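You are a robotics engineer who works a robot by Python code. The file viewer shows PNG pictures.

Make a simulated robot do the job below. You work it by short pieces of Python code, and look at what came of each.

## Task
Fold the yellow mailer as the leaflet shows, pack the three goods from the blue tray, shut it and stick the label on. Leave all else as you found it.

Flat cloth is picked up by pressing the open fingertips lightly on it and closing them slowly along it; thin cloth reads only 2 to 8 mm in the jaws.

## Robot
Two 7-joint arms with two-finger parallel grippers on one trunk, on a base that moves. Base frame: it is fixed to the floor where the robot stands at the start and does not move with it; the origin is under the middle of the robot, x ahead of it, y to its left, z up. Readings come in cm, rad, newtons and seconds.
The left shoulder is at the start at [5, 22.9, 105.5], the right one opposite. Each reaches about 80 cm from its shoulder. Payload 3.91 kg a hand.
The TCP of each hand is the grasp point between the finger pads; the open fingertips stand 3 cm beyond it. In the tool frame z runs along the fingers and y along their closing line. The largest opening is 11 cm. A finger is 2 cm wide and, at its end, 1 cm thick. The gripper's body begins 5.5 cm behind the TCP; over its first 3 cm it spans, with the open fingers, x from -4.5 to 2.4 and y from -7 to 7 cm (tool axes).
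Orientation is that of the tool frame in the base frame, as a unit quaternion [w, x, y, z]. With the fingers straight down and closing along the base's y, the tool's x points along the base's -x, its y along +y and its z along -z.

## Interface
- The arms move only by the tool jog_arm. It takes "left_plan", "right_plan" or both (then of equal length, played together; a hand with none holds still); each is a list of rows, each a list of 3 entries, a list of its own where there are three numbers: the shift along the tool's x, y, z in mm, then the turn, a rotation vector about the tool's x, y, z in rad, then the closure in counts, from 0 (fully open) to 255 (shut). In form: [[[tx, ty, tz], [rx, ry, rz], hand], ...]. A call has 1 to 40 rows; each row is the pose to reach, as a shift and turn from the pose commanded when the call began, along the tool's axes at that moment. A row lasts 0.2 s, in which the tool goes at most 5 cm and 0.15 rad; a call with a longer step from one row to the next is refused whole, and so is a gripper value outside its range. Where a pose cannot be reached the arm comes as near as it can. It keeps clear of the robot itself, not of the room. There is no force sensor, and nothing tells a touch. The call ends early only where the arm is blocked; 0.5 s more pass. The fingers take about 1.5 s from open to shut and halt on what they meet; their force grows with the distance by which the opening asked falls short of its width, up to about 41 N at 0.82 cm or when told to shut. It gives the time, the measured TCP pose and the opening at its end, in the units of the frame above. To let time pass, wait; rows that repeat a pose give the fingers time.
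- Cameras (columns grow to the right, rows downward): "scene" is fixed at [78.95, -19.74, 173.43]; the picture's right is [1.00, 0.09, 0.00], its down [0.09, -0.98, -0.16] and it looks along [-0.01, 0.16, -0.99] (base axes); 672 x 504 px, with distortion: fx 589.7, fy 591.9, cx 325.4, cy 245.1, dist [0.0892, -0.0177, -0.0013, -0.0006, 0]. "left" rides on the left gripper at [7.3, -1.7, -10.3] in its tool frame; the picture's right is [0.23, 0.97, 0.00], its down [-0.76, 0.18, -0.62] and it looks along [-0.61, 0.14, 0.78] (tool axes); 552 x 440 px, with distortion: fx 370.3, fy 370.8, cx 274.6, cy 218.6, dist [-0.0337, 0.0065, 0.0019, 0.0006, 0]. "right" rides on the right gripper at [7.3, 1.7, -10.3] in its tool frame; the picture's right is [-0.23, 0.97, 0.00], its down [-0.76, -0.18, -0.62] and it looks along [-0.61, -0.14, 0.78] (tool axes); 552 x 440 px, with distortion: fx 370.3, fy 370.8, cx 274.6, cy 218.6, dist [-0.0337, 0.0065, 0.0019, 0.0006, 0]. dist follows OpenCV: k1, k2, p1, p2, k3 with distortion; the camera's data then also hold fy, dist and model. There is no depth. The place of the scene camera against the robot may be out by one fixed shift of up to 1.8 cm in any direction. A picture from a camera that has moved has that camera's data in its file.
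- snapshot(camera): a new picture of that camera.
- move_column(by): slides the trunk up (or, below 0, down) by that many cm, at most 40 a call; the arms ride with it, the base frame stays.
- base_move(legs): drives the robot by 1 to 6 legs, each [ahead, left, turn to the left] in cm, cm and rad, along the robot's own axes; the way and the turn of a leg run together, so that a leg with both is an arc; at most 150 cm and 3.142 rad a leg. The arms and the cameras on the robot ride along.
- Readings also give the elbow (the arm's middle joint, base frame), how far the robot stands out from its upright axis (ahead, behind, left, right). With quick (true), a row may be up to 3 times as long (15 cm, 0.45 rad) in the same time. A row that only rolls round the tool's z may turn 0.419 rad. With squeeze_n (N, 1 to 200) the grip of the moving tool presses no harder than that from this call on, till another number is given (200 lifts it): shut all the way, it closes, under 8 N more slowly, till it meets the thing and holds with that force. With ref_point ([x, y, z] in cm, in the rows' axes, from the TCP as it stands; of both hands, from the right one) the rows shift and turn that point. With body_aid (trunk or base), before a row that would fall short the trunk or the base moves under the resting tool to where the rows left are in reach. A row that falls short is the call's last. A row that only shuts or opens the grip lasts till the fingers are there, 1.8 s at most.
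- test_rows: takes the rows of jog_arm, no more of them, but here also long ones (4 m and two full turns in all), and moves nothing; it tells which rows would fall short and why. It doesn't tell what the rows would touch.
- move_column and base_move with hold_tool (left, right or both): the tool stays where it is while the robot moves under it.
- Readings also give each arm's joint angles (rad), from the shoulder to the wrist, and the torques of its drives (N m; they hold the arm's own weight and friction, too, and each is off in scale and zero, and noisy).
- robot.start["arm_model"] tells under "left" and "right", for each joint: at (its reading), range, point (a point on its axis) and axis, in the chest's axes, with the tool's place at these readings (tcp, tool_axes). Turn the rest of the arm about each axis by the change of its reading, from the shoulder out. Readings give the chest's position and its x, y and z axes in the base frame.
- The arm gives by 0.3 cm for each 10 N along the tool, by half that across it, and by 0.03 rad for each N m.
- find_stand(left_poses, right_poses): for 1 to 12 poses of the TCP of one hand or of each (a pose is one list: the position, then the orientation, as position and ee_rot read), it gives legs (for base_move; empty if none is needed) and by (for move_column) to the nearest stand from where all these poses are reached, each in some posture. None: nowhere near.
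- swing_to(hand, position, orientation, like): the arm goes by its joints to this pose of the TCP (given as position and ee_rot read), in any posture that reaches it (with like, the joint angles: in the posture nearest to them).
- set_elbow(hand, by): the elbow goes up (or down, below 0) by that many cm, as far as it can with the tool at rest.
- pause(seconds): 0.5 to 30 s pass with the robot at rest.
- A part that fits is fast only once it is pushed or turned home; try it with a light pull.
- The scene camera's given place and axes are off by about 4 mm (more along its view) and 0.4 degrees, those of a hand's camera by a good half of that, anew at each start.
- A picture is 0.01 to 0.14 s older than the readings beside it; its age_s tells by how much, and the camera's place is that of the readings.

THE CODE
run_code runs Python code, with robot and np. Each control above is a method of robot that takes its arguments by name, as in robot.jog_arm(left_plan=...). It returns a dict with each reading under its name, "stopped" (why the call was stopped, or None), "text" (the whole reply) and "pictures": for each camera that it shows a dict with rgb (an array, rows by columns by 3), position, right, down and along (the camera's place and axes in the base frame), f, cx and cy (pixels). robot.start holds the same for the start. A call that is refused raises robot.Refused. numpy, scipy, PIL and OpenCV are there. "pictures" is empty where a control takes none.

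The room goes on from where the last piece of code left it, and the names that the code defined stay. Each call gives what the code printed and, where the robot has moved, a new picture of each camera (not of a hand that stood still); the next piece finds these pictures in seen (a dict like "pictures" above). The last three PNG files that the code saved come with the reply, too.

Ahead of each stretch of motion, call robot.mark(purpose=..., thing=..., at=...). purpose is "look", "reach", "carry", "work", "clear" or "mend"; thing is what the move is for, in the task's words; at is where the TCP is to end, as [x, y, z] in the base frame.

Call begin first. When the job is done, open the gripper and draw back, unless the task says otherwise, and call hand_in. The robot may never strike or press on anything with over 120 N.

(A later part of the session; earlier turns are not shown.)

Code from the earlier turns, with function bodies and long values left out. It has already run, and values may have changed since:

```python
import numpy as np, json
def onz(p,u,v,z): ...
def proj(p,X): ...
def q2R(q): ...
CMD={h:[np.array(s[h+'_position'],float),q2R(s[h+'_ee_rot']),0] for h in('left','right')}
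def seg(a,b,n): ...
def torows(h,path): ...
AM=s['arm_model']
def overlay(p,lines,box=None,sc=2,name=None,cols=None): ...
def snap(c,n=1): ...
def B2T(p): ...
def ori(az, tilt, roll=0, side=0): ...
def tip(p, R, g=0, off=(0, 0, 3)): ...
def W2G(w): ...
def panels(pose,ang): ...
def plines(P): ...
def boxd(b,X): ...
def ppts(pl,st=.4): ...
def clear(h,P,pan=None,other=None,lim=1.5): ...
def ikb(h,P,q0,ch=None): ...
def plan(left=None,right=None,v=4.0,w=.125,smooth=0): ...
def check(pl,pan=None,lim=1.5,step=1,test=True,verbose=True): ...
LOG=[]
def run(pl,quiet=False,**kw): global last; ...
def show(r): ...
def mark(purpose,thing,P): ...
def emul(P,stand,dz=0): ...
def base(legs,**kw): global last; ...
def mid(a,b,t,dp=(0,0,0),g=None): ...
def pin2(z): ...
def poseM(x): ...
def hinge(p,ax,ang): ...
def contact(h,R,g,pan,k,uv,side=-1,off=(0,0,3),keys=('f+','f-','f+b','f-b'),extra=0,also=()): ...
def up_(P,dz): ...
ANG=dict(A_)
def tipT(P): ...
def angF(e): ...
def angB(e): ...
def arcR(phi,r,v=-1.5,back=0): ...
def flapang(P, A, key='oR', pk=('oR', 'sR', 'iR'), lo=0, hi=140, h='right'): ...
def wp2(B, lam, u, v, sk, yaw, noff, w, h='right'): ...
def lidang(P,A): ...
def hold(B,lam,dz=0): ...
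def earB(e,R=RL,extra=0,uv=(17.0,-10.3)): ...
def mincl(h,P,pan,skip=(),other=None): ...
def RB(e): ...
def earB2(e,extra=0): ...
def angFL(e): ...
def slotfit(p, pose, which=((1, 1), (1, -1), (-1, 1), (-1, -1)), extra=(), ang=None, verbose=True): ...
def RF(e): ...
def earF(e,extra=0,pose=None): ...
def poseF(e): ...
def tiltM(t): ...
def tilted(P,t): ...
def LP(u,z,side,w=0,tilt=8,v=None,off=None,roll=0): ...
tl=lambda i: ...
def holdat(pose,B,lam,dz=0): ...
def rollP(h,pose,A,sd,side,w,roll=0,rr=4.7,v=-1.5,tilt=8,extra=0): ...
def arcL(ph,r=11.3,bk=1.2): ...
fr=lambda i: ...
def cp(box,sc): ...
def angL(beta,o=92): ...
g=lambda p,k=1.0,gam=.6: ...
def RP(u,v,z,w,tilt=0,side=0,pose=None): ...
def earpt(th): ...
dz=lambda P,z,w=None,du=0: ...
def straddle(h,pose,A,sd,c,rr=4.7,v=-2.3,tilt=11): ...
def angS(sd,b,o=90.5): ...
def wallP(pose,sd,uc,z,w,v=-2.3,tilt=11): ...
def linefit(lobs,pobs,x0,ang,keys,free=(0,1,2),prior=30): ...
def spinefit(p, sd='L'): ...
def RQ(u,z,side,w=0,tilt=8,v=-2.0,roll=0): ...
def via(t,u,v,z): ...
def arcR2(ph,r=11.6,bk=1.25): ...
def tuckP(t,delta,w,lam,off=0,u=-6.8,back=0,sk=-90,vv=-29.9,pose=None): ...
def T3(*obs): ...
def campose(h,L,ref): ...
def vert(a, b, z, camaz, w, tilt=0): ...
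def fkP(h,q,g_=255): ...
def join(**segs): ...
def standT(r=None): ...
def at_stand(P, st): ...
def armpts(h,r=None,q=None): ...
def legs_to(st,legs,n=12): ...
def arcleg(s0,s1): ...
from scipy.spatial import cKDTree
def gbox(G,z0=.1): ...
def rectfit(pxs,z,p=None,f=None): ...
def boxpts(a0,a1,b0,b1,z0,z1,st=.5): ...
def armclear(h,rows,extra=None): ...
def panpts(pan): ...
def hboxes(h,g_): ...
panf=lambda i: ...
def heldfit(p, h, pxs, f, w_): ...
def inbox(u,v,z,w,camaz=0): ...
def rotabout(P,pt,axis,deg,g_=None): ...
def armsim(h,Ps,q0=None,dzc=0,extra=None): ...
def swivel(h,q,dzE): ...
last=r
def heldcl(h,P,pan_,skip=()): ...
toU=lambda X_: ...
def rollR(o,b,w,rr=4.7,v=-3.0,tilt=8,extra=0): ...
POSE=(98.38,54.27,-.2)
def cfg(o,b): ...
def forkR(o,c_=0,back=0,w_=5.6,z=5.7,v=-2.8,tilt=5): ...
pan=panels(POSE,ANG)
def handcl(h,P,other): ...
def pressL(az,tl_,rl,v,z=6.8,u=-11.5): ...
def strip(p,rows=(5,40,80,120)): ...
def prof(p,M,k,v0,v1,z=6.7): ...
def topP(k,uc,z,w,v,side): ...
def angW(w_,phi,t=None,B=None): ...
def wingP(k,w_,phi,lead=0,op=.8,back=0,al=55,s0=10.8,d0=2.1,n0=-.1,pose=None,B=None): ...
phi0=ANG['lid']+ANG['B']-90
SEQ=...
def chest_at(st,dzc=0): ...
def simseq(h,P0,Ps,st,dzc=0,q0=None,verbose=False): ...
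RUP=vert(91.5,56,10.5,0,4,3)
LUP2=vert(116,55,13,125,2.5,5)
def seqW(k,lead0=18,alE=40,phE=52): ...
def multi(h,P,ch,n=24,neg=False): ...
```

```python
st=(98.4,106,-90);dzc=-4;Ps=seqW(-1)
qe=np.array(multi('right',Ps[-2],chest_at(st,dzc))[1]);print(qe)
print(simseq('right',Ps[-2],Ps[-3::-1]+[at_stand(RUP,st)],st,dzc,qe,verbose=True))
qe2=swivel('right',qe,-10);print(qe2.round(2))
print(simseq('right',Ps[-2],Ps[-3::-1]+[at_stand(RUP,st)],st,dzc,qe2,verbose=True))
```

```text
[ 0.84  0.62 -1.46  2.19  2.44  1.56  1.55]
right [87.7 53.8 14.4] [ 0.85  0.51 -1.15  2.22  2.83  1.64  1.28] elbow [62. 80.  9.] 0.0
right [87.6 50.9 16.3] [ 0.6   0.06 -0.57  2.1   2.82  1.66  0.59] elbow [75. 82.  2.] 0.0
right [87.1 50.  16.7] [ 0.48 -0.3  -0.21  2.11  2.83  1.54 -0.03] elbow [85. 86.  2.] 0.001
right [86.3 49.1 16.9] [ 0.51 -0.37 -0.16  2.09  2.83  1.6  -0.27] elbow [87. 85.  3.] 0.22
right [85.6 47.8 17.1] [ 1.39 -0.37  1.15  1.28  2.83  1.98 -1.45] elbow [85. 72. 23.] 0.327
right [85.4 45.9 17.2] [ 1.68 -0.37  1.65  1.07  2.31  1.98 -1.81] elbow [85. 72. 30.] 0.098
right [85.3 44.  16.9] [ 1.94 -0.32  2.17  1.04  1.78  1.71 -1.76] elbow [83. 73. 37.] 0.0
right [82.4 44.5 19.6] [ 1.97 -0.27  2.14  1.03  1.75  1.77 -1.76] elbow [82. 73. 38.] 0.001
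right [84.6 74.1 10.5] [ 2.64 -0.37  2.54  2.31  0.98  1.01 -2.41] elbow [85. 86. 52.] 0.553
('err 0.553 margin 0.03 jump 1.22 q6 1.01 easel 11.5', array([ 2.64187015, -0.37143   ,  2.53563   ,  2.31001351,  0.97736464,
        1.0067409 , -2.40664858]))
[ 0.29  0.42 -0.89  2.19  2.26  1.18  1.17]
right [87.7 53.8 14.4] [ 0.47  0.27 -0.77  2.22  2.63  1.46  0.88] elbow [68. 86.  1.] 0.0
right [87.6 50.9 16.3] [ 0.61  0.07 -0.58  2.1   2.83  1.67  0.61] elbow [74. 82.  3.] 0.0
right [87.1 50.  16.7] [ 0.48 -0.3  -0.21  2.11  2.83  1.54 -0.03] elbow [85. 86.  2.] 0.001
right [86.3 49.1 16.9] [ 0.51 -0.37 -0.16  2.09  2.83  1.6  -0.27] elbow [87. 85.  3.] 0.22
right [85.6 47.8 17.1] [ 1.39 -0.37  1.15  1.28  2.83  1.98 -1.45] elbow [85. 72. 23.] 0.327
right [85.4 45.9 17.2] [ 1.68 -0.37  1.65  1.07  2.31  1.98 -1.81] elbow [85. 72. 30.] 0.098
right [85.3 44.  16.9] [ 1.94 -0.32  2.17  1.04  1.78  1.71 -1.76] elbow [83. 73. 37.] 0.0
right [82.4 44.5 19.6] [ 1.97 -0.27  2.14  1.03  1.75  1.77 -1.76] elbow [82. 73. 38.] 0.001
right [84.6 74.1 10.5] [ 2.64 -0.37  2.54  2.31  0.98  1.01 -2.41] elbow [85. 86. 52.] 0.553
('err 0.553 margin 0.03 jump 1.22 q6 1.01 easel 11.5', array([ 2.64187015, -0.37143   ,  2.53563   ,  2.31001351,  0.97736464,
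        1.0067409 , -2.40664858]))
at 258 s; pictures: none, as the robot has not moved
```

```python
def wingQ(k,w_,wh,phi,op,gap=None,back=0,al=48,sc=10.6,dc=3.1,kap=.25,pose=None,B=None,ph_h=None):
    ph_h=(min(phi,0)+kap*max(phi,0)) if ph_h is None else ph_h
    R_=wingP(k,wh,ph_h,0,op,0,al,pose=pose,B=B)[1];M=panels(pose or POSE,angW(w_,phi,B=B))['wL' if k>0 else 'wR'][0]
    gap=max(0,(5.7-dc)*np.sin(np.radians(wh-w_))) if gap is None else gap
    pt=(M@[k*(10.85+dc),-13.95-sc,-.2-gap,1])[:3];sy=-np.sign(R_.apply([0,1,0])@M[:3,2])
    return (pt-R_.apply([.9,sy*(op/2+.08),2.95+back]),R_,W2G(op))
def seqQ(phE=54,opE=3.8,whE=56,al=48):
    return [(0,8,phi0,3.2,1.6,4),(0,8,phi0,3.2,1.6,0),(0,10,phi0+1,.6,None,0),(20,30,-6,.6,None,0),(40,50,-3,.6,None,0),(58,68,0,.6,None,0),(70,66,4,1.6,None,0),(84,61,9,3,None,0),(96,whE,15,opE,None,0),(96,whE,35,opE,None,0),(95,whE,phE,opE,None,0),(89,whE,phE,opE,.8,4.5)]
for s_ in seqQ():
    w_,wh,ph,op,gp,bk=s_;pn=panels(POSE,angW(w_,ph));P=wingQ(-1,*s_)
    print(s_[:4],tipT(P),'wr',B2T(P[0]-19*P[1].apply([0,0,1])).round(),mincl('right',P,pn,skip=('wR',)),[c for c in clear('right',P,{'wR':pn['wR']},None,1.5) if 'wR' in c])
for B_ in(100,103,106):
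  for dzc in(0,-6):
    st=(98.4,B_,-90);o=''
    for h,k,P0 in(('left',1,LUP2),('right',-1,RUP)):o+=' | '+simseq(h,at_stand(P0,st),[wingQ(k,*s_) for s_ in seqQ()],st,dzc)[0]
    print(B_,dzc,o)
```

```text
(0, 8, -10.200000000000003, 3.2) [81.1 44.6 18.8] wr [65. 44. 34.] (5.1, 'wrist/easel') []
(0, 8, -10.200000000000003, 3.2) [84.1 44.6 16.1] wr [68. 44. 31.] (2.9, 'f-/lid') ['f+/wR 1.4', 'f+b/wR 1.4']
(0, 10, -9.200000000000003, 0.6) [83.9 44.7 16.1] wr [68. 45. 31.] (2.8, 'f-/lid') ['f+/wR 0.2', 'f-/wR 0.1', 'f+b/wR 0.2', 'f-b/wR 0.5']
(20, 30, -6, 0.6) [84.1 46.4 16.3] wr [70. 53. 32.] (2.8, 'f-/lid') ['f+/wR 0.2', 'f-/wR 0.1', 'f+b/wR 0.2', 'f-b/wR 0.5']
(40, 50, -3, 0.6) [84.7 48.  16.4] wr [74. 60. 32.] (2.7, 'f-/lid') ['f+/wR 0.2', 'f-/wR 0.1', 'f+b/wR 0.2', 'f-b/wR 0.5']
(58, 68, 0, 0.6) [85.6 49.3 16.3] wr [80. 64. 31.] (2.7, 'f-/lid') ['f+/wR 0.2', 'f-/wR 0.1', 'f+b/wR 0.2', 'f-b/wR 0.5']
(70, 66, 4, 1.6) [87.  50.7 16. ] wr [80. 66. 30.] (2.9, 'f+/lid') ['f+/wR 0.2', 'f-/wR 1.3', 'f+b/wR 0.4', 'f-b/wR 1.4']
(84, 61, 9, 3) [88.3 52.2 15.6] wr [80. 67. 30.] (2.6, 'f+/lid') ['f+/wR 0.2', 'f+b/wR 1.1']
(96, 56, 15, 3.8) [89.1 53.5 15. ] wr [80. 68. 29.] (2.4, 'f+/lid') ['f+/wR 0.2']
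(96, 56, 35, 3.8) [89.1 56.3 12.3] wr [80. 72. 25.] (2.2, 'f-b/tuck') ['f+/wR 0.2', 'f+b/wR 1.5']
(95, 56, 54, 3.8) [89.1 58.   9. ] wr [80. 75. 20.] (0.5, 'f-b/tuck') ['f+/wR 0.2', 'f+b/wR 1.4']
(89, 56, 54, 3.8) [86.1 61.4 11.3] wr [77. 78. 22.] (1.0, 'f-/tuck') []
100 0  | err 0.139 margin 0.03 jump 1.02 q6 0.28 easel 53.5 | err 0.140 margin 0.03 jump 0.92 q6 0.56 easel 10.6
100 -6  | err 0.194 margin 0.03 jump 0.37 q6 0.37 easel 53.5 | err 0.195 margin 0.03 jump 0.23 q6 0.70 easel 10.6
103 0  | err 0.051 margin 0.03 jump 1.03 q6 0.25 easel 54.5 | err 0.052 margin 0.03 jump 1.23 q6 0.53 easel 10.6
103 -6  | err 0.101 margin 0.03 jump 0.36 q6 0.34 easel 54.5 | err 0.102 margin 0.03 jump 0.23 q6 0.67 easel 10.6
106 0  | err 0.002 margin 0.03 jump 0.83 q6 0.23 easel 55.5 | err 0.002 margin 0.03 jump 0.90 q6 0.49 easel 10.6
106 -6  | err 0.008 margin 0.03 jump 0.38 q6 0.34 easel 55.5 | err 0.009 margin 0.03 jump 0.26 q6 0.64 easel 10.6
at 258 s; pictures: none, as the robot has not moved
```

```python
def fcl(h,P,pn,key,fing):
    X_=((ppts(pn[key][1])@pn[key][0].T)[:,:3]-P[0])@P[1].as_matrix();Bx=hboxes(h,P[2]);return round(float(min(boxd(Bx[b],X_).min() for b in fing)),1)
pn=panels(POSE,angW(95,54))
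for kap in(0,.15,.3):
  for whE in(35,45,56):
    o=''
    for op in(2.6,3.4,4.2):
        P=wingQ(-1,95,whE,54,op,kap=kap);P2=wingQ(-1,96,whE,15,op,kap=kap);pn2=panels(POSE,angW(96,15))
        o+=' | op%.1f %s inner/wing %.1f,%.1f lid15 %s'%(op,mincl('right',P,pn,skip=('wR',)),fcl('right',P,pn,'wR',('f-','f-b')),fcl('right',P2,pn2,'wR',('f-','f-b')),mincl('right',P2,pn2,skip=('wR',))[0])
    print(kap,whE,B2T(P[0]-19*P[1].apply([0,0,1])).round(),o)
```

```text
0 35 [75. 68. 24.]  | op2.6 (0.7, 'f-b/tuck') inner/wing 0.3,0.1 lid15 2.1 | op3.4 (0.4, 'f-b/tuck') inner/wing 1.1,1.0 lid15 2.1 | op4.2 (0.2, 'f-b/tuck') inner/wing 1.9,1.7 lid15 2.1
0 45 [77. 70. 24.]  | op2.6 (0.0, 'f-b/tuck') inner/wing 0.6,0.4 lid15 2.2 | op3.4 (-0.2, 'f-b/tuck') inner/wing 1.4,1.2 lid15 2.2 | op4.2 (-0.5, 'f-b/tuck') inner/wing 2.2,2.0 lid15 2.2
0 56 [80. 72. 24.]  | op2.6 (-0.6, 'f-b/tuck') inner/wing 1.0,0.8 lid15 2.4 | op3.4 (-0.8, 'f-b/tuck') inner/wing 1.7,1.6 lid15 2.4 | op4.2 (-0.8, 'f-b/tuck') inner/wing 2.5,2.4 lid15 2.4
0.15 35 [75. 70. 22.]  | op2.6 (1.3, 'f-b/tuck') inner/wing 0.2,0.2 lid15 2.1 | op3.4 (1.1, 'f-b/tuck') inner/wing 1.0,1.0 lid15 2.1 | op4.2 (1.1, 'f-b/tuck') inner/wing 1.8,1.8 lid15 2.1
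0.15 45 [77. 72. 22.]  | op2.6 (0.6, 'f-b/tuck') inner/wing 0.5,0.4 lid15 2.2 | op3.4 (0.4, 'f-b/tuck') inner/wing 1.3,1.2 lid15 2.2 | op4.2 (0.4, 'f-b/tuck') inner/wing 2.1,2.0 lid15 2.2
0.15 56 [80. 74. 22.]  | op2.6 (-0.1, 'f-b/tuck') inner/wing 0.8,0.8 lid15 2.4 | op3.4 (-0.1, 'f-b/tuck') inner/wing 1.6,1.6 lid15 2.4 | op4.2 (-0.1, 'f-b/tuck') inner/wing 2.4,2.4 lid15 2.4
0.3 35 [75. 72. 20.]  | op2.6 (2.0, 'f-/iR') inner/wing 0.1,0.2 lid15 2.1 | op3.4 (1.9, 'f-b/tuck') inner/wing 0.9,1.0 lid15 2.1 | op4.2 (1.3, 'f-/F') inner/wing 1.7,1.8 lid15 2.1
0.3 45 [77. 74. 20.]  | op2.6 (1.3, 'f-b/tuck') inner/wing 0.4,0.5 lid15 2.2 | op3.4 (1.3, 'f-b/tuck') inner/wing 1.2,1.3 lid15 2.2 | op4.2 (1.3, 'f-b/tuck') inner/wing 2.0,2.1 lid15 2.2
0.3 56 [80. 75. 19.]  | op2.6 (0.8, 'f-b/tuck') inner/wing 0.8,0.8 lid15 2.4 | op3.4 (0.8, 'f-b/tuck') inner/wing 1.6,1.6 lid15 2.3 | op4.2 (0.9, 'f-b/tuck') inner/wing 2.4,2.4 lid15 2.4
at 258 s; pictures: none, as the robot has not moved
```

```python
Bof=lambda ph:float(np.interp(ph,[0,28],[ANG['B'],89]))
def seqQ():
    return [(0,8,phi0,3.2,1.6,4),(0,8,phi0,3.2,1.6,0),(0,10,phi0+1,.6,None,0),(18,28,-4,.6,None,0),(36,46,2,.6,None,0),(52,62,7,.6,None,0),(66,58,10,1.8,None,0),(82,48,12,3,None,0),(97,40,15,3.7,None,0),(97,38,28,3.7,None,0),(97,38,41,3.7,None,0),(95,38,54,3.7,None,0),(88,36,54,3.7,.8,4.5)]
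WQ=lambda k,s_,pose=None:wingQ(k,*s_,kap=.2,B=Bof(s_[2]),pose=pose)
for s_ in seqQ():
    w_,wh,ph,op,gp,bk=s_;pn=panels(POSE,angW(w_,ph,B=Bof(ph)));P=WQ(-1,s_)
    dw=cKDTree(panpts({k:pn[k] for k in('sR','iR','oR')})).query(panpts({'w':pn['wR']})[np.abs(B2T(panpts({'w':pn['wR']}))[:,1]-POSE[1]+7.3)<99])[0].min()
    print(s_[:4],tipT(P),'wr',B2T(P[0]-19*P[1].apply([0,0,1])).round(),mincl('right',P,pn,skip=('wR',)),'inner',fcl('right',P,pn,'wR',('f-','f-b')),'wing-wall',round(dw,2))
for B_ in(101,104):
  for dzc in(0,-6):
    st=(98.4,B_,-90);o=''
    for h,k,P0 in(('left',1,LUP2),('right',-1,RUP)):o+=' | '+simseq(h,at_stand(P0,st),[WQ(k,s_) for s_ in seqQ()],st,dzc)[0]
    print(B_,dzc,o)
st=(98.4,104,-90);simseq('left',at_stand(LUP2,st),[WQ(1,s_) for s_ in seqQ()],st,0,verbose=True)
```

```text
(0, 8, -10.200000000000003, 3.2) [81.1 44.6 18.8] wr [65. 44. 34.] (5.1, 'wrist/easel') inner 2.1 wing-wall 0.63
(0, 8, -10.200000000000003, 3.2) [84.1 44.6 16.1] wr [68. 44. 31.] (2.9, 'f-/lid') inner 1.5 wing-wall 0.63
(0, 10, -9.200000000000003, 0.6) [83.9 44.7 16.1] wr [68. 45. 31.] (2.8, 'f-/lid') inner 0.1 wing-wall 0.63
(18, 28, -4, 0.6) [84.1 46.7 16.3] wr [70. 53. 32.] (2.8, 'f-/lid') inner 0.1 wing-wall 0.48
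(36, 46, 2, 0.6) [84.6 48.8 16.2] wr [73. 61. 31.] (2.8, 'f-/lid') inner 0.2 wing-wall 0.45
(52, 62, 7, 0.6) [85.3 50.5 15.9] wr [78. 65. 30.] (2.7, 'f-/lid') inner 0.1 wing-wall 0.35
(66, 58, 10, 1.8) [86.7 52.  15.6] wr [78. 66. 30.] (2.8, 'f+/lid') inner 1.3 wing-wall 0.36
(82, 48, 12, 3) [87.8 53.1 15.4] wr [77. 66. 30.] (2.5, 'f+/lid') inner 1.4 wing-wall 0.55
(97, 40, 15, 3.7) [88.7 54.1 15. ] wr [76. 65. 29.] (2.1, 'f+/lid') inner 1.4 wing-wall 0.72
(97, 38, 28, 3.7) [88.6 56.3 13.4] wr [76. 68. 27.] (2.1, 'f+/lid') inner 1.3 wing-wall 0.66
(97, 38, 41, 3.7) [88.6 57.8 11.4] wr [76. 70. 25.] (2.2, 'f-b/tuck') inner 1.2 wing-wall 0.62
(95, 38, 54, 3.7) [88.5 58.9  9.1] wr [76. 72. 22.] (1.2, 'f-b/tuck') inner 1.3 wing-wall 0.59
(88, 36, 54, 3.7) [84.6 61.4 11.7] wr [71. 74. 24.] (2.2, 'f-/tuck') inner 3.9 wing-wall 0.35
101 0  | err 0.002 margin 0.03 jump 0.49 q6 0.23 easel 53.8 | err 0.002 margin 0.04 jump 0.30 q6 0.46 easel 10.6
101 -6  | err 0.015 margin 0.03 jump 0.41 q6 0.25 easel 53.8 | err 0.021 margin 0.03 jump 0.29 q6 0.53 easel 10.6
104 0  | err 0.002 margin 0.03 jump 0.66 q6 0.20 easel 54.8 | err 0.002 margin 0.14 jump 0.34 q6 0.39 easel 10.6
104 -6  | err 0.002 margin 0.03 jump 0.45 q6 0.22 easel 54.8 | err 0.002 margin 0.11 jump 0.29 q6 0.46 easel 10.6
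left [115.6  44.4  18.8] [ 1.74  0.65 -1.84  0.95 -0.55  1.35 -1.2 ] elbow [138.  73.  35.] 0.001
left [112.6  44.5  16.1] [ 1.7   0.62 -1.85  1.   -0.55  1.25 -1.19] elbow [137.  73.  34.] 0.001
left [112.8  44.6  16.1] [ 1.71  0.65 -1.85  1.06 -0.57  1.19 -1.16] elbow [138.  73.  34.] 0.002
left [112.6  46.6  16.3] [ 1.89  0.85 -2.03  1.56 -0.79  0.71 -0.73] elbow [143.  78.  37.] 0.0
left [112.1  48.7  16.2] [ 2.28  0.74 -2.54  1.9  -1.3   0.2   0.14] elbow [141.  80.  45.] 0.001
left [111.4  50.4  15.9] [ 2.14  0.82 -2.29  2.1  -2.26  0.59  1.22] elbow [143.  80.  42.] 0.0
left [110.   52.   15.6] [ 2.13  0.83 -2.28  2.14 -2.3   0.57  1.21] elbow [143.  80.  42.] 0.002
left [108.9  53.1  15.4] [ 2.19  0.82 -2.38  2.12 -2.2   0.38  1.01] elbow [143.  80.  43.] 0.0
left [108.1  54.   15. ] [ 2.26  0.76 -2.5   2.1  -2.1   0.2   0.85] elbow [142.  80.  45.] 0.0
left [108.2  56.2  13.4] [ 2.13  0.9  -2.38  2.18 -2.3   0.3   0.87] elbow [144.  81.  41.] 0.001
left [108.2  57.8  11.4] [ 1.94  0.99 -2.25  2.25 -2.52  0.4   0.94] elbow [146.  81.  37.] 0.0
left [108.3  58.8   9.1] [ 1.76  1.04 -2.16  2.28 -2.75  0.46  1.  ] elbow [147.  82.  33.] 0.0
left [112.2  61.3  11.7] [ 2.08  1.2  -2.43  2.36 -2.49  0.34  0.73] elbow [149.  87.  36.] 0.001
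at 258 s; pictures: none, as the robot has not moved
```

```python
def flapB(k,u,phi,t,r_=4.3,tilt=50,yaw=0,extra=0,pose=None,B=89,h=None):
    pose=pose or POSE;pn=panels(pose,angW(90,phi,t,B));return contact(h or('left' if k>0 else 'right'),ori(pose[2]-90+yaw,tilt,180),255,pn,'tuck',(u,-28.5-r_),extra=extra)
for B_ in(104,107):
  for dzc in(0,-8,-14):
   for dE in(0,-13):
    st=(98.4,B_,-90);o=''
    for h,k,P0 in(('left',1,LUP2),('right',-1,RUP)):
        q0=swivel(h,last[h+'_joint angles'],dE) if dE else None
        s1,q1=simseq(h,at_stand(P0,st),[WQ(k,s_) for s_ in seqQ()],st,dzc,q0)
        s2,q2=simseq(h,WQ(k,seqQ()[-1]),[flapB(k,k*5,52,52,yaw=-k*15,extra=-2),flapB(k,k*5,72,102,3,yaw=-k*15)],st,dzc,q1)
        o+=' | '+s1[4:39]+' / '+s2[4:39]
    print(B_,dzc,dE,o)
```

```text
104 0 0  | 0.002 margin 0.03 jump 0.66 q6 0.20 / 0.036 margin 0.03 jump 0.19 q6 0.51 | 0.002 margin 0.14 jump 0.34 q6 0.39 / 0.031 margin 0.03 jump 0.22 q6 0.56
104 0 -13  | 0.002 margin 0.15 jump 0.20 q6 0.58 / 0.036 margin 0.03 jump 0.26 q6 0.71 | 0.002 margin 0.14 jump 0.22 q6 0.62 / 0.031 margin 0.03 jump 0.24 q6 0.76
104 -8 0  | 0.002 margin 0.03 jump 0.47 q6 0.23 / 0.024 margin 0.03 jump 0.36 q6 0.50 | 0.002 margin 0.11 jump 0.27 q6 0.50 / 0.020 margin 0.03 jump 0.33 q6 0.60
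104 -8 -13  | 0.002 margin 0.12 jump 0.18 q6 0.74 / 0.024 margin 0.03 jump 0.27 q6 0.85 | 0.002 margin 0.11 jump 0.23 q6 0.81 / 0.020 margin 0.03 jump 0.24 q6 0.93
104 -14 0  | 0.002 margin 0.03 jump 0.47 q6 0.28 / 0.001 margin 0.04 jump 0.37 q6 0.46 | 0.002 margin 0.14 jump 0.25 q6 0.59 / 0.000 margin 0.07 jump 0.30 q6 0.70
104 -14 -13  | 0.002 margin 0.05 jump 0.17 q6 0.87 / 0.000 margin 0.07 jump 0.25 q6 0.96 | 0.002 margin 0.06 jump 0.25 q6 0.97 / 0.000 margin 0.07 jump 0.23 q6 1.08
107 0 0  | 0.002 margin 0.03 jump 0.62 q6 0.11 / 0.000 margin 0.09 jump 0.19 q6 0.48 | 0.002 margin 0.25 jump 0.37 q6 0.29 / 0.000 margin 0.10 jump 0.20 q6 0.51
107 0 -13  | 0.002 margin 0.25 jump 0.21 q6 0.58 / 0.001 margin 0.03 jump 0.27 q6 0.70 | 0.002 margin 0.25 jump 0.29 q6 0.62 / 0.001 margin 0.03 jump 0.25 q6 0.74
107 -8 0  | 0.002 margin 0.03 jump 0.52 q6 0.24 / 0.000 margin 0.10 jump 0.37 q6 0.43 | 0.002 margin 0.22 jump 0.33 q6 0.42 / 0.001 margin 0.11 jump 0.34 q6 0.52
107 -8 -13  | 0.002 margin 0.14 jump 0.19 q6 0.74 / 0.000 margin 0.10 jump 0.26 q6 0.84 | 0.002 margin 0.15 jump 0.33 q6 0.82 / 0.000 margin 0.11 jump 0.24 q6 0.92
107 -14 0  | 0.004 margin 0.03 jump 0.53 q6 0.23 / 0.002 margin 0.03 jump 0.41 q6 0.38 | 0.002 margin 0.21 jump 0.50 q6 0.53 / 0.000 margin 0.17 jump 0.31 q6 0.64
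107 -14 -13  | 0.004 margin 0.05 jump 0.28 q6 0.87 / 0.000 margin 0.17 jump 0.25 q6 0.95 | 0.002 margin 0.05 jump 0.50 q6 0.97 / 0.000 margin 0.17 jump 0.23 q6 1.06
at 258 s; pictures: none, as the robot has not moved
```

```python
st=(98.4,106.5,-90)
for dzc in(0,-8,-14):
  for h,k in(('left',1),('right',-1)):
    for rl in(90,-90):
      o=''
      for yw in(0,20,35):
        R_=ori(-90-k*yw,68,rl);P1=tip((98.5,39.8,10.5),R_,80);P2=tip((96.4,58.3,8.2),R_,255);ch=chest_at(st,dzc)
        m1=multi(h,P2,ch,10);o+=' | %d '%yw+(str(m1) if m1 else 'none')
        if m1:o+=' '+simseq(h,P2,[P1],st,dzc,np.array(m1[1]))[0][4:21]
      print(dzc,h,rl,o.replace('np.float64',''))
```

```text
0 left 90  | 0 ((0.22), [1.89, -0.16, -2.34, 1.99, -2.56, 1.54, -2.19]) 0.000 margin 0.13 | 20 none | 35 none
0 left -90  | 0 ((0.29), [0.15, -0.11, -0.83, 1.99, 2.36, 1.28, -0.86]) 0.000 margin 0.21 | 20 ((0.03), [0.15, 0.06, -0.71, 2.12, 2.83, 1.09, -1.15]) 0.138 margin 0.03 | 35 none
0 right 90  | 0 ((0.41), [0.17, 0.01, -0.82, 2.07, 2.45, 1.31, -0.84]) 0.000 margin 0.19 | 20 none | 35 none
0 right -90  | 0 ((0.16), [1.92, -0.09, -2.4, 2.08, -2.62, 1.53, -2.15]) 0.000 margin 0.13 | 20 none | 35 none
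-8 left 90  | 0 ((0.34), [1.94, 0.04, -2.09, 2.08, -2.52, 1.62, -2.45]) 0.000 margin 0.23 | 20 ((0.03), [2.0, 0.24, -2.21, 2.22, -2.83, 1.27, -2.54]) 0.002 margin 0.03 | 35 none
-8 left -90  | 0 ((0.35), [1.95, 0.03, -2.1, 2.08, -2.52, 1.61, 0.7]) 0.000 margin 0.31 | 20 ((0.03), [2.0, 0.24, -2.21, 2.22, -2.83, 1.27, 0.6]) 0.002 margin 0.03 | 35 none
-8 right 90  | 0 ((0.25), [1.9, 0.17, -2.09, 2.18, -2.61, 1.64, 0.64]) 0.000 margin 0.25 | 20 none | 35 ((0.04), [0.65, 0.57, -0.85, 2.28, -2.82, 1.11, -0.93]) 0.000 margin 0.09
-8 right -90  | 0 ((0.29), [2.15, -0.01, -2.28, 2.18, -2.46, 1.46, -2.25]) 0.000 margin 0.21 | 20 none | 35 ((0.04), [0.65, 0.57, -0.86, 2.28, -2.82, 1.1, 2.22]) 0.000 margin 0.08
-14 left 90  | 0 ((0.39), [2.03, 0.11, -1.95, 2.11, -2.41, 1.61, -2.58]) 0.000 margin 0.06 | 20 ((0.18), [1.95, 0.39, -1.95, 2.25, -2.68, 1.29, -2.83]) 0.001 margin 0.03 | 35 ((0.14), [1.44, 0.65, -1.47, 2.27, -2.72, 1.09, 2.82]) 0.000 margin 0.18
-14 left -90  | 0 ((0.4), [2.13, 0.07, -2.03, 2.11, -2.35, 1.54, 0.64]) 0.000 margin 0.44 | 20 ((0.17), [1.91, 0.41, -1.91, 2.25, -2.69, 1.31, 0.27]) 0.000 margin 0.17 | 35 ((0.15), [1.3, 0.63, -1.33, 2.27, -2.72, 1.14, -0.44]) 0.000 margin 0.19
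-14 right 90  | 0 ((0.31), [2.08, 0.2, -2.02, 2.2, -2.44, 1.57, 0.59]) 0.000 margin 0.39 | 20 ((0.13), [1.85, 0.56, -1.87, 2.32, -2.73, 1.29, 0.18]) 0.000 margin 0.14 | 35 ((0.2), [0.92, 0.62, -0.92, 2.31, -2.67, 1.21, -0.79]) 0.000 margin 0.23
-14 right -90  | 0 ((0.31), [2.32, 0.06, -2.2, 2.2, -2.32, 1.37, -2.35]) 0.000 margin 0.26 | 20 ((0.1), [1.92, 0.54, -1.94, 2.32, -2.73, 1.26, -2.9]) 0.001 margin 0.03 | 35 ((0.2), [1.0, 0.66, -1.0, 2.31, -2.66, 1.17, 2.42]) 0.000 margin 0.24
at 258 s; pictures: none, as the robot has not moved
```

```python
Ro=(CMD['right'][0],CMD['right'][1],W2G(8.8));U1=vert(91.6,54.7,5,-.2,8.8,3);U2=vert(91.2,56,10.5,0,7.5,1);RUP=vert(90,56.5,13,10,3.5,-5)
LUP2=vert(119,55,14,135,3.2,-6)
old=CMD['right'];CMD['right']=list(Ro);pr=[Ro]+plan(right=[(*U1,2.2),(*U2,3),RUP],smooth=1)['right'];CMD['right']=old
pl=join(left=plan(left=[LUP2])['left'],right=pr)
cl=[mincl('right',P,pan,skip=('base',)) for P in pl['right']];cl2=[mincl('left',P,pan) for P in pl['left']];print(cl,cl2)
ST=(98.4,105.5,-90);lg=[arcleg(standT(),ST)];print(lg)
print([(mincl('left',at_stand(LUP2,s_),pan),mincl('right',at_stand(RUP,s_),pan)) for s_ in legs_to(standT(),lg,4)],tipT(at_stand(LUP2,ST)),tipT(at_stand(RUP,ST)))
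mark('clear','red pack',RUP)
r=run(pl,squeeze_n=200)
Rr=snap('right',2);L=snap('left',2);overlay(g(Rr,1.3),plines(pan),None,2,'r.png');overlay(g(L,1.3),plines(pan),None,2,'l.png')
```

```text
[(0.3, 'f-/goods'), (1.3, 'f-/goods'), (1.8, 'f-/F'), (1.8, 'f-/F'), (2.4, 'body/tuck'), (2.0, 'body/tuck'), (2.1, 'body/tuck'), (2.3, 'body/tuck')] [(4.3, 'body/tuck'), (4.0, 'body/tuck'), (4.6, 'body/tuck'), (5.1, 'body/wL'), (4.9, 'body/wL'), (5.1, 'body/wL'), (5.8, 'body/wL'), (5.8, 'body/wL')]
[[-13.7, 7.9, -0.361]]
[((5.7, 'body/wL'), (6.5, 'f+/iR')), ((5.2, 'body/tuck'), (6.6, 'f+/F')), ((5.5, 'body/tuck'), (8.4, 'f+/F')), ((7.4, 'body/tuck'), (9, ''))] [110.   62.9  14. ] [83.4 74.6 13. ]
t 259.7 stopped None chest [126.14, 74.51, 117.55]
left tipT [119.    55.01  14.11] errT [-0.01  0.02  0.11] 0.003 w 3.18 q [ 2.01  0.58 -1.98  1.8  -1.14  1.35 -1.63] tau [9.18, -1.07, 7.56, -2.4, 0.06, 0.06, -0.11]
right tipT [89.91 56.56 13.04] errT [-0.1   0.08  0.04] 0.006 w 3.53 q [ 2.06  0.88 -1.94  2.38 -1.36  1.27  0.04] tau [10.02, -3.79, 3.91, -1.22, -0.04, -0.12, 0.13]
at 260 s; pictures: scene, right, left, r.png, l.png
```

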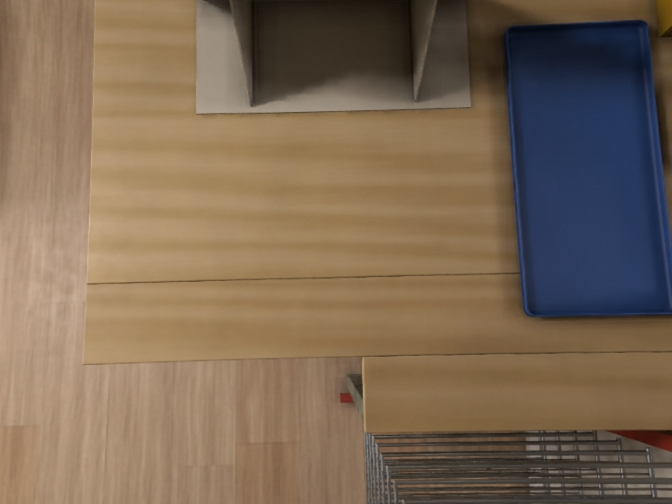

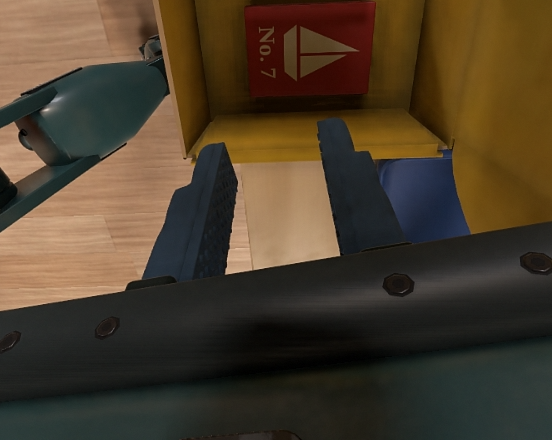

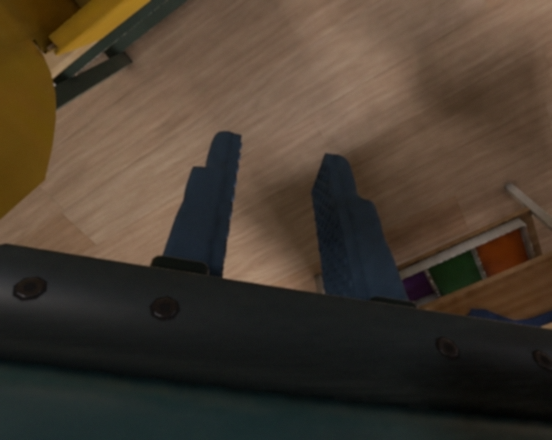

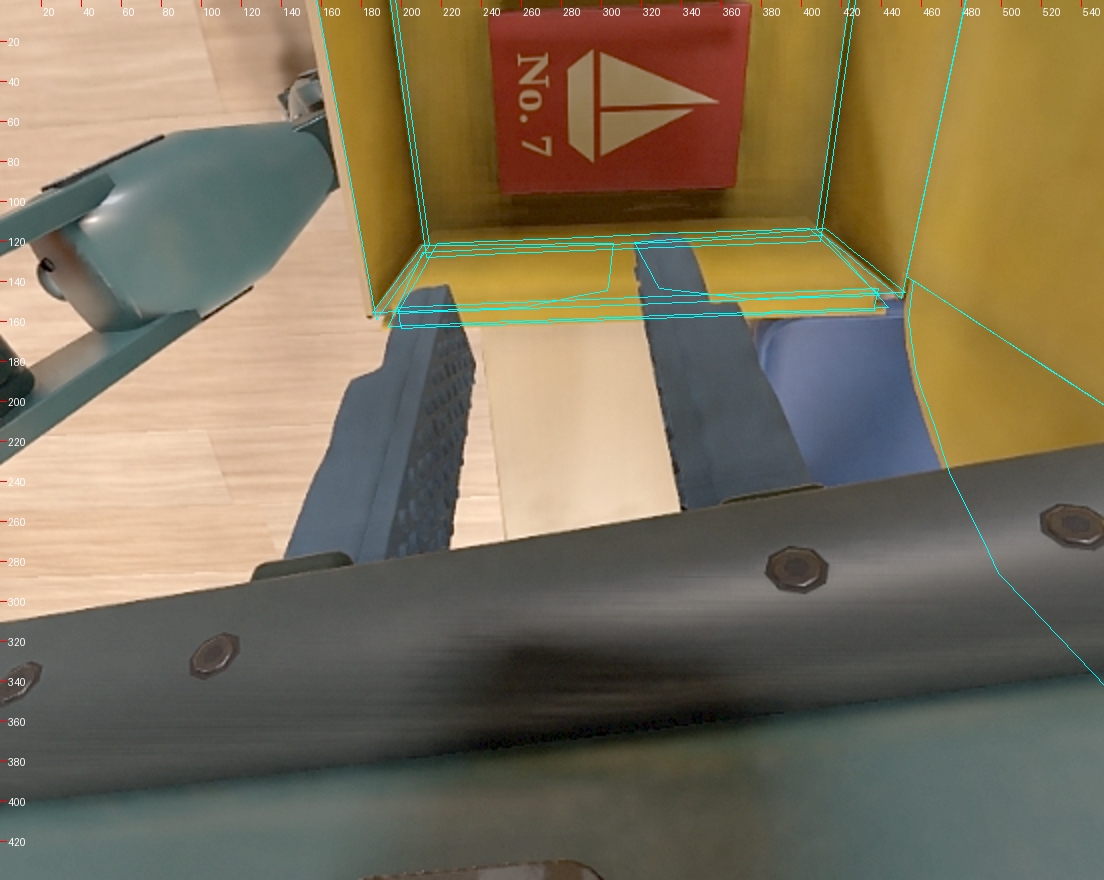

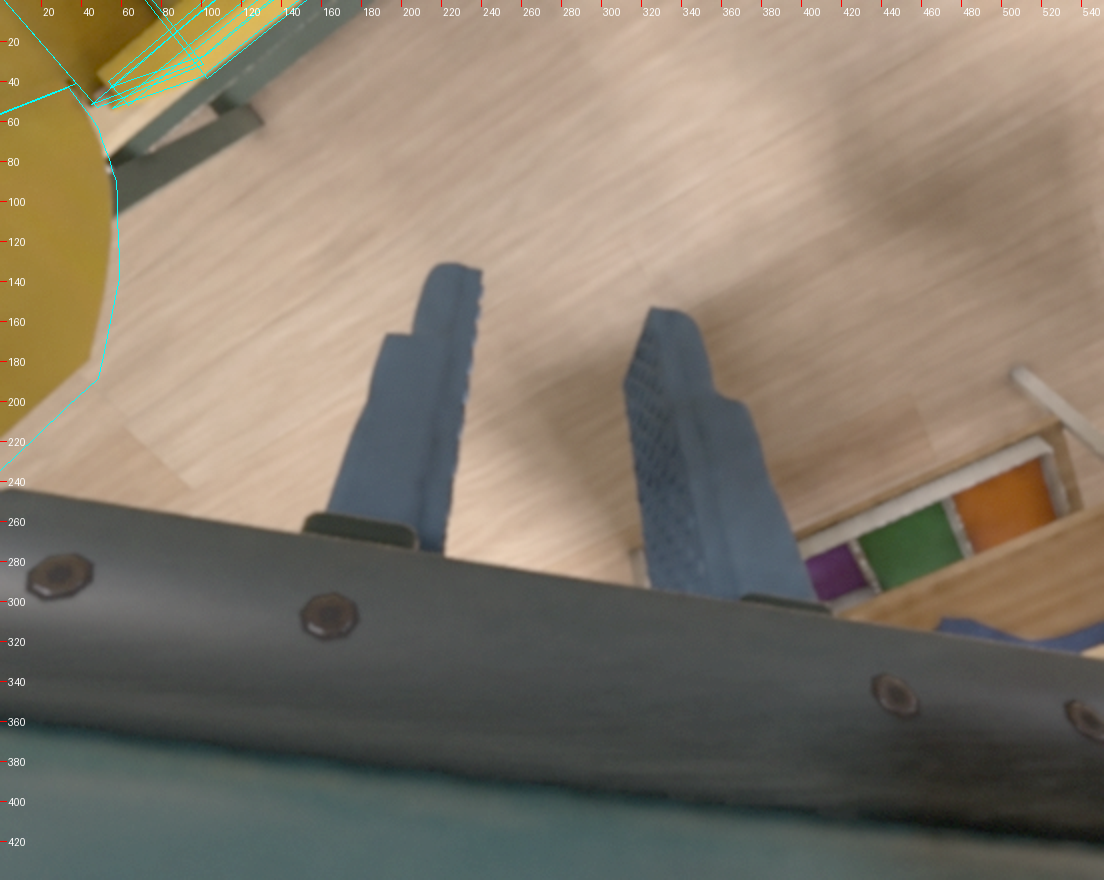

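```python
print([B2T(onz(L,*p_,0)).round() for p_ in[(507,185),(320,277)]],[B2T(onz(L,*p_,60)).round() for p_ in[(530,215),(400,268)]],[B2T(onz(L,*p_,110)).round() for p_ in[(530,215),(552,255)]])
```

```text
[array([211.,  99., -86.]), array([213.,  22., -86.])] [array([168.,  80., -26.]), array([167.,  55., -26.])] [array([118.,  60.,  24.]), array([119.,  60.,  24.])]
at 260 s; pictures: none, as the robot has not moved
```

```python
mark('reach','lid wings of the mailer',WQ(-1,seqQ()[1]))
r=base(lg);print(standT())
r=robot.move_column(by=-12,hold_tool='both');last=r;LOG.append({k:v for k,v in r.items() if k!='pictures'})
for h in('left','right'):CMD[h][0]=np.array(r[h+'_position'],float);CMD[h][1]=q2R(r[h+'_ee_rot'])
show(r);print(standT(),B2T(r['left_elbow']).round(),B2T(r['right_elbow']).round())
for h,k in(('left',1),('right',-1)):
    for dE in(0,-8,-14):
        q0=swivel(h,last[h+'_joint angles'],dE) if dE else None
        print(h,dE,simseq(h,tuple(CMD[h]),[WQ(k,s_) for s_ in seqQ()],standT(),0,q0)[0])
```

```text
t 261.5 stopped None chest [129.74, 89.93, 117.65]
left tipT [110.1   63.01  14.08] errT [0. 0. 0.] 0.0 w 3.18 q [ 2.01  0.58 -1.98  1.79 -1.13  1.35 -1.64] tau [9.3, 0.17, 7.71, -2.15, 0.12, -0.01, 0.0]
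right tipT [83.2  74.7  12.93] errT [0. 0. 0.] 0.0 w 3.53 q [ 2.06  0.88 -1.94  2.38 -1.35  1.27  0.04] tau [9.82, -3.56, 4.23, -1.0, 0.01, -0.16, 0.06]
base [129.58, 90.04, -1.466] [ 98.  105.8   0. ]
(np.float64(98.0), np.float64(105.8), np.float64(-90.1))
t 263.7 stopped None chest [129.65, 89.92, 106.0]
left tipT [110.    63.06  14.24] errT [0. 0. 0.] 0.0 w 3.18 q [ 2.19  0.56 -1.87  1.66 -0.95  1.59 -1.69] tau [8.73, -0.83, 6.97, -2.81, 0.07, -0.01, -0.04]
right tipT [83.21 74.8  13.12] errT [0. 0. 0.] 0.0 w 3.53 q [ 2.27  0.87 -1.74  2.23 -0.99  1.51 -0.06] tau [8.94, -4.1, 3.52, -2.28, -0.06, -0.24, 0.13]
(np.float64(98.0), np.float64(105.8), np.float64(-90.3)) [135.  78.  35.] [53. 84. 33.]
left 0 err 0.002 margin 0.03 jump 0.44 q6 0.23 easel 57.8
left -8 err 0.002 margin 0.15 jump 0.20 q6 0.69 easel 57.8
left -14 err 0.002 margin 0.04 jump 0.18 q6 0.80 easel 57.8
right 0 err 0.002 margin 0.18 jump 0.27 q6 0.50 easel 10.6
right -8 err 0.002 margin 0.18 jump 0.27 q6 0.81 easel 10.6
right -14 err 0.002 margin 0.05 jump 0.27 q6 1.00 easel 10.6
at 264 s; pictures: scene, right, left
```

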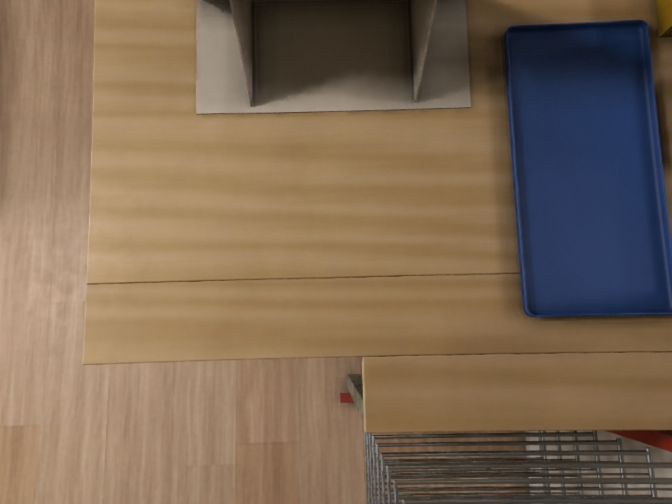

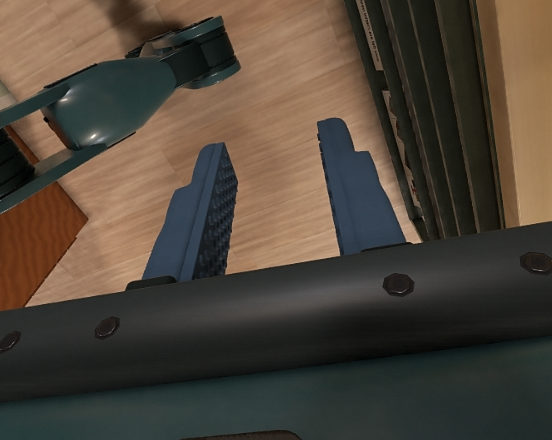

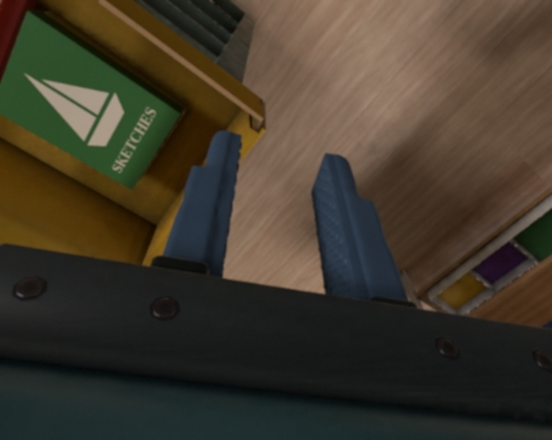

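```python
r=robot.set_elbow(hand='left',by=-8);last=r;LOG.append({k:v for k,v in r.items() if k!='pictures'});show(r)
PRE={h:wingQ(k,0,8,phi0,3.2,1.6,4.4) for h,k in(('left',1),('right',-1))}
pl=plan(left=[mid(CMD['left'],PRE['left'],.65,(2.5,0,1.8)),PRE['left']],right=[mid(CMD['right'],PRE['right'],.7,(-2,0,1.8)),PRE['right']],smooth=1)
cl={h:[mincl(h,P,pan) for P in pl[h]] for h in pl};print(cl);check(pl,None,verbose=False,test=False);ac=armclear('right',pl['right']);print(ac)
if min(c[0] for h in cl for c in cl[h])>1.2 and ac[0]>8:
    r=run(pl)
    Rr=snap('right',2);L=snap('left',2);overlay(g(Rr,1.2),plines(pan),None,2,'r.png');overlay(g(L,1.2),plines(pan),None,2,'l.png')
```

```text
t 264.9 stopped None chest [129.7, 89.92, 105.78]
left tipT [110.1   63.09  14.16] errT [ 0.1   0.03 -0.08] 0.0 w 3.18 q [ 1.84  0.58 -1.4   1.66 -1.2   1.86 -1.54] tau [9.7, -0.87, 7.02, -1.61, 0.17, -0.04, -0.06]
right tipT [83.29 74.8  13.04] errT [ 0.08  0.   -0.08] 0.0 w 3.53 q [ 2.27  0.87 -1.74  2.23 -0.99  1.51 -0.06] tau [8.75, -3.46, 3.94, -2.28, -0.07, -0.17, 0.09]
{'left': [(5.9, 'body/tuck'), (4.9, 'body/tuck'), (5.0, 'body/tuck'), (5.1, 'body/tuck'), (4.9, 'body/tuck'), (5.3, 'body/tuck'), (5.8, 'f-b/wL'), (5.0, 'f-/wL'), (3.7, 'f-/wL'), (2.4, 'f-/wL'), (1.2, 'f-/wL'), (1.2, 'f-/wL'), (1.9, 'f-/wL')], 'right': [(9, ''), (9, ''), (9, ''), (9, ''), (9, ''), (9, ''), (9, ''), (9, ''), (7.2, 'f+/wR'), (5.0, 'f+/wR'), (2.8, 'f+/wR'), (1.4, 'f+/wR'), (1.9, 'f+/wR')]}
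left rows 13 min joint margin 0.15 end q [ 1.75  0.47 -1.34  0.6  -0.91  1.72 -1.04]
right rows 13 min joint margin 0.36 end q [ 1.83  0.49 -1.61  0.64 -0.68  1.64 -1.07]
(10.6, 12, array([65., 44., 34.]))
at 265 s; pictures: scene
```

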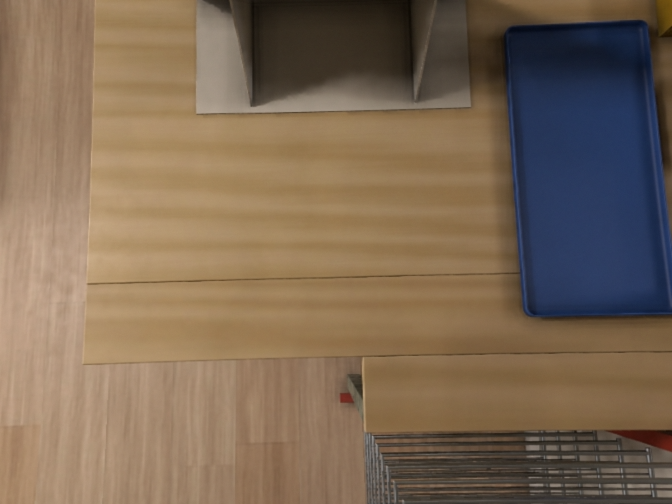

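```python
pl=plan(left=[mid(CMD['left'],PRE['left'],.72,(2.6,0,2.2)),PRE['left']],right=[mid(CMD['right'],PRE['right'],.8,(-2,0,2.2)),PRE['right']],smooth=1)
cl={h:min(mincl(h,P,pan) for P in pl[h]) for h in pl};print(cl);ac=armclear('right',pl['right']);print(ac)
if min(c[0] for c in cl.values())>1.1 and ac[0]>8:
    r=run(pl)
    Rr=snap('right',2);L=snap('left',2);overlay(g(Rr,1.2),plines(pan),None,2,'r.png');overlay(g(L,1.2),plines(pan),None,2,'l.png')
```

```text
{'left': (1.5, 'f-/wL'), 'right': (1.9, 'f+/wR')}
(10.6, 12, array([65., 44., 34.]))
t 268.0 stopped None chest [129.68, 89.96, 105.5]
left tipT [115.86  44.48  19.04] errT [ 0.    0.05 -0.06] 0.004 w 3.18 q [ 1.77  0.47 -1.36  0.57 -0.89  1.73 -1.05] tau [12.22, 0.12, 4.97, 1.0, 0.76, -0.17, -0.13]
right tipT [80.81 44.71 19.3 ] errT [-0.02  0.15  0.2 ] 0.006 w 3.25 q [ 1.82  0.49 -1.56  0.64 -0.72  1.66 -1.06] tau [17.97, -2.45, 3.5, 0.08, 0.6, -0.31, 0.07]
at 268 s; pictures: scene, right, left, r.png, l.png
```

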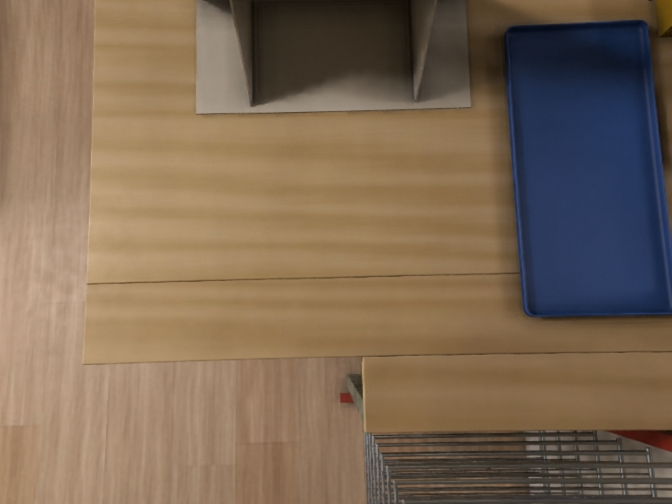

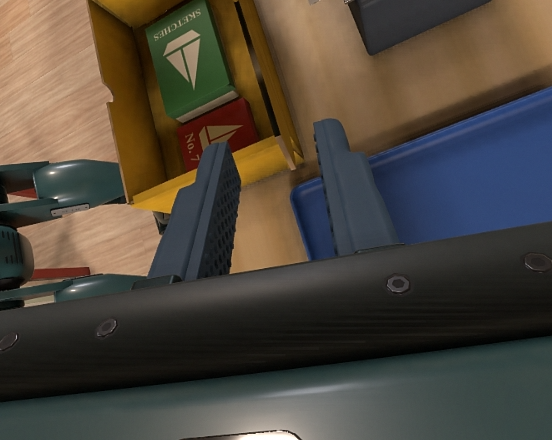

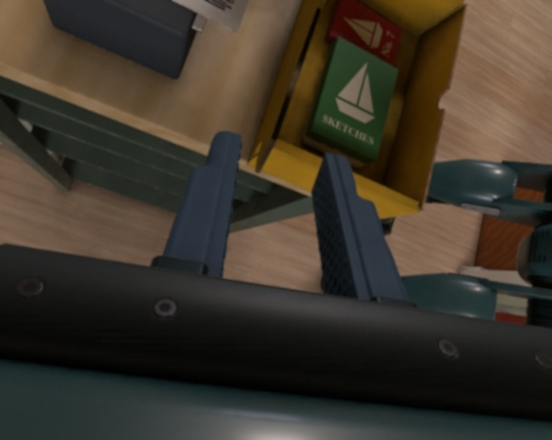

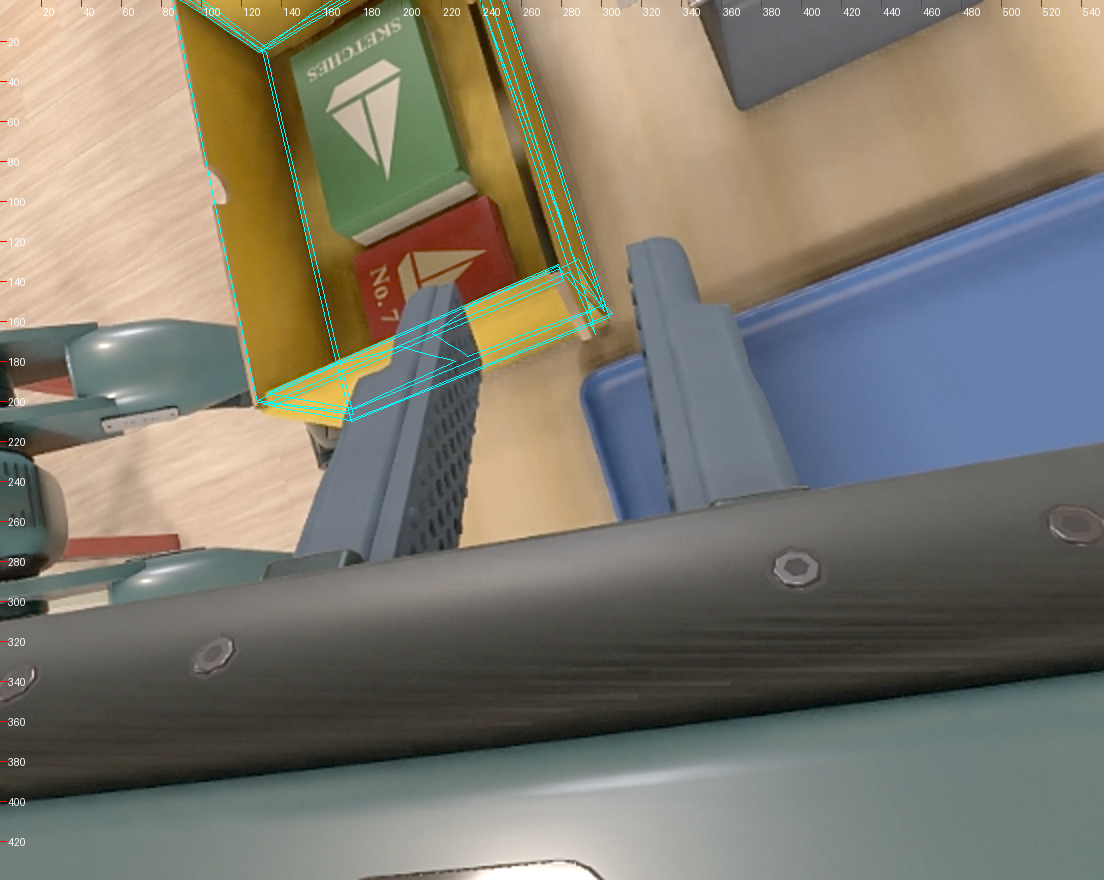

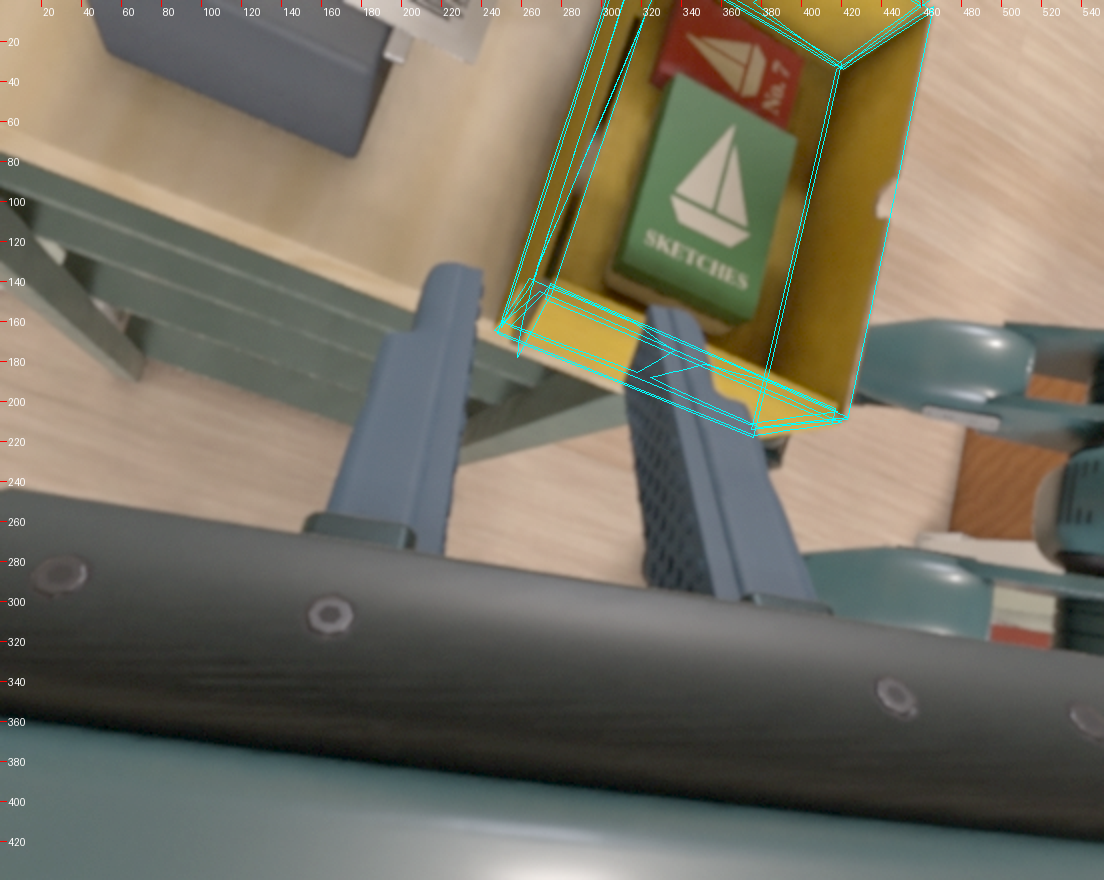

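```python
RW0=Rr;LW0=L
a_=overlay(g(Rr,1.3),[],(110,0,330,230),4);b_=overlay(g(L,1.4),[],(230,0,480,230),4);a_.save('r.png');b_.save('l.png')
print([proj(Rr,(pan[k][0]@[*uv,0,1])[:3])[0].round(1) for k,uv in(('wR',(-16.55,-26)),('wR',(-16.55,-20.5)),('F',(-11.55,14)),('base',(11.1,7.4)))])
print([proj(L,(pan[k][0]@[*uv,0,1])[:3])[0].round(1) for k,uv in(('wL',(16.55,-26)),('wL',(16.55,-20.5)),('F',(11.55,14)),('base',(-11.1,7.4)))])
```

```text
[array([283.3, 131.6]), array([297.1, 166.7]), array([128.3, 200.6]), array([131.5,  28.9])]
[array([275. , 146.5]), array([258.4, 178.4]), array([423.4, 209.2]), array([419. ,  37.2])]
at 268 s; pictures: r.png, l.png
```

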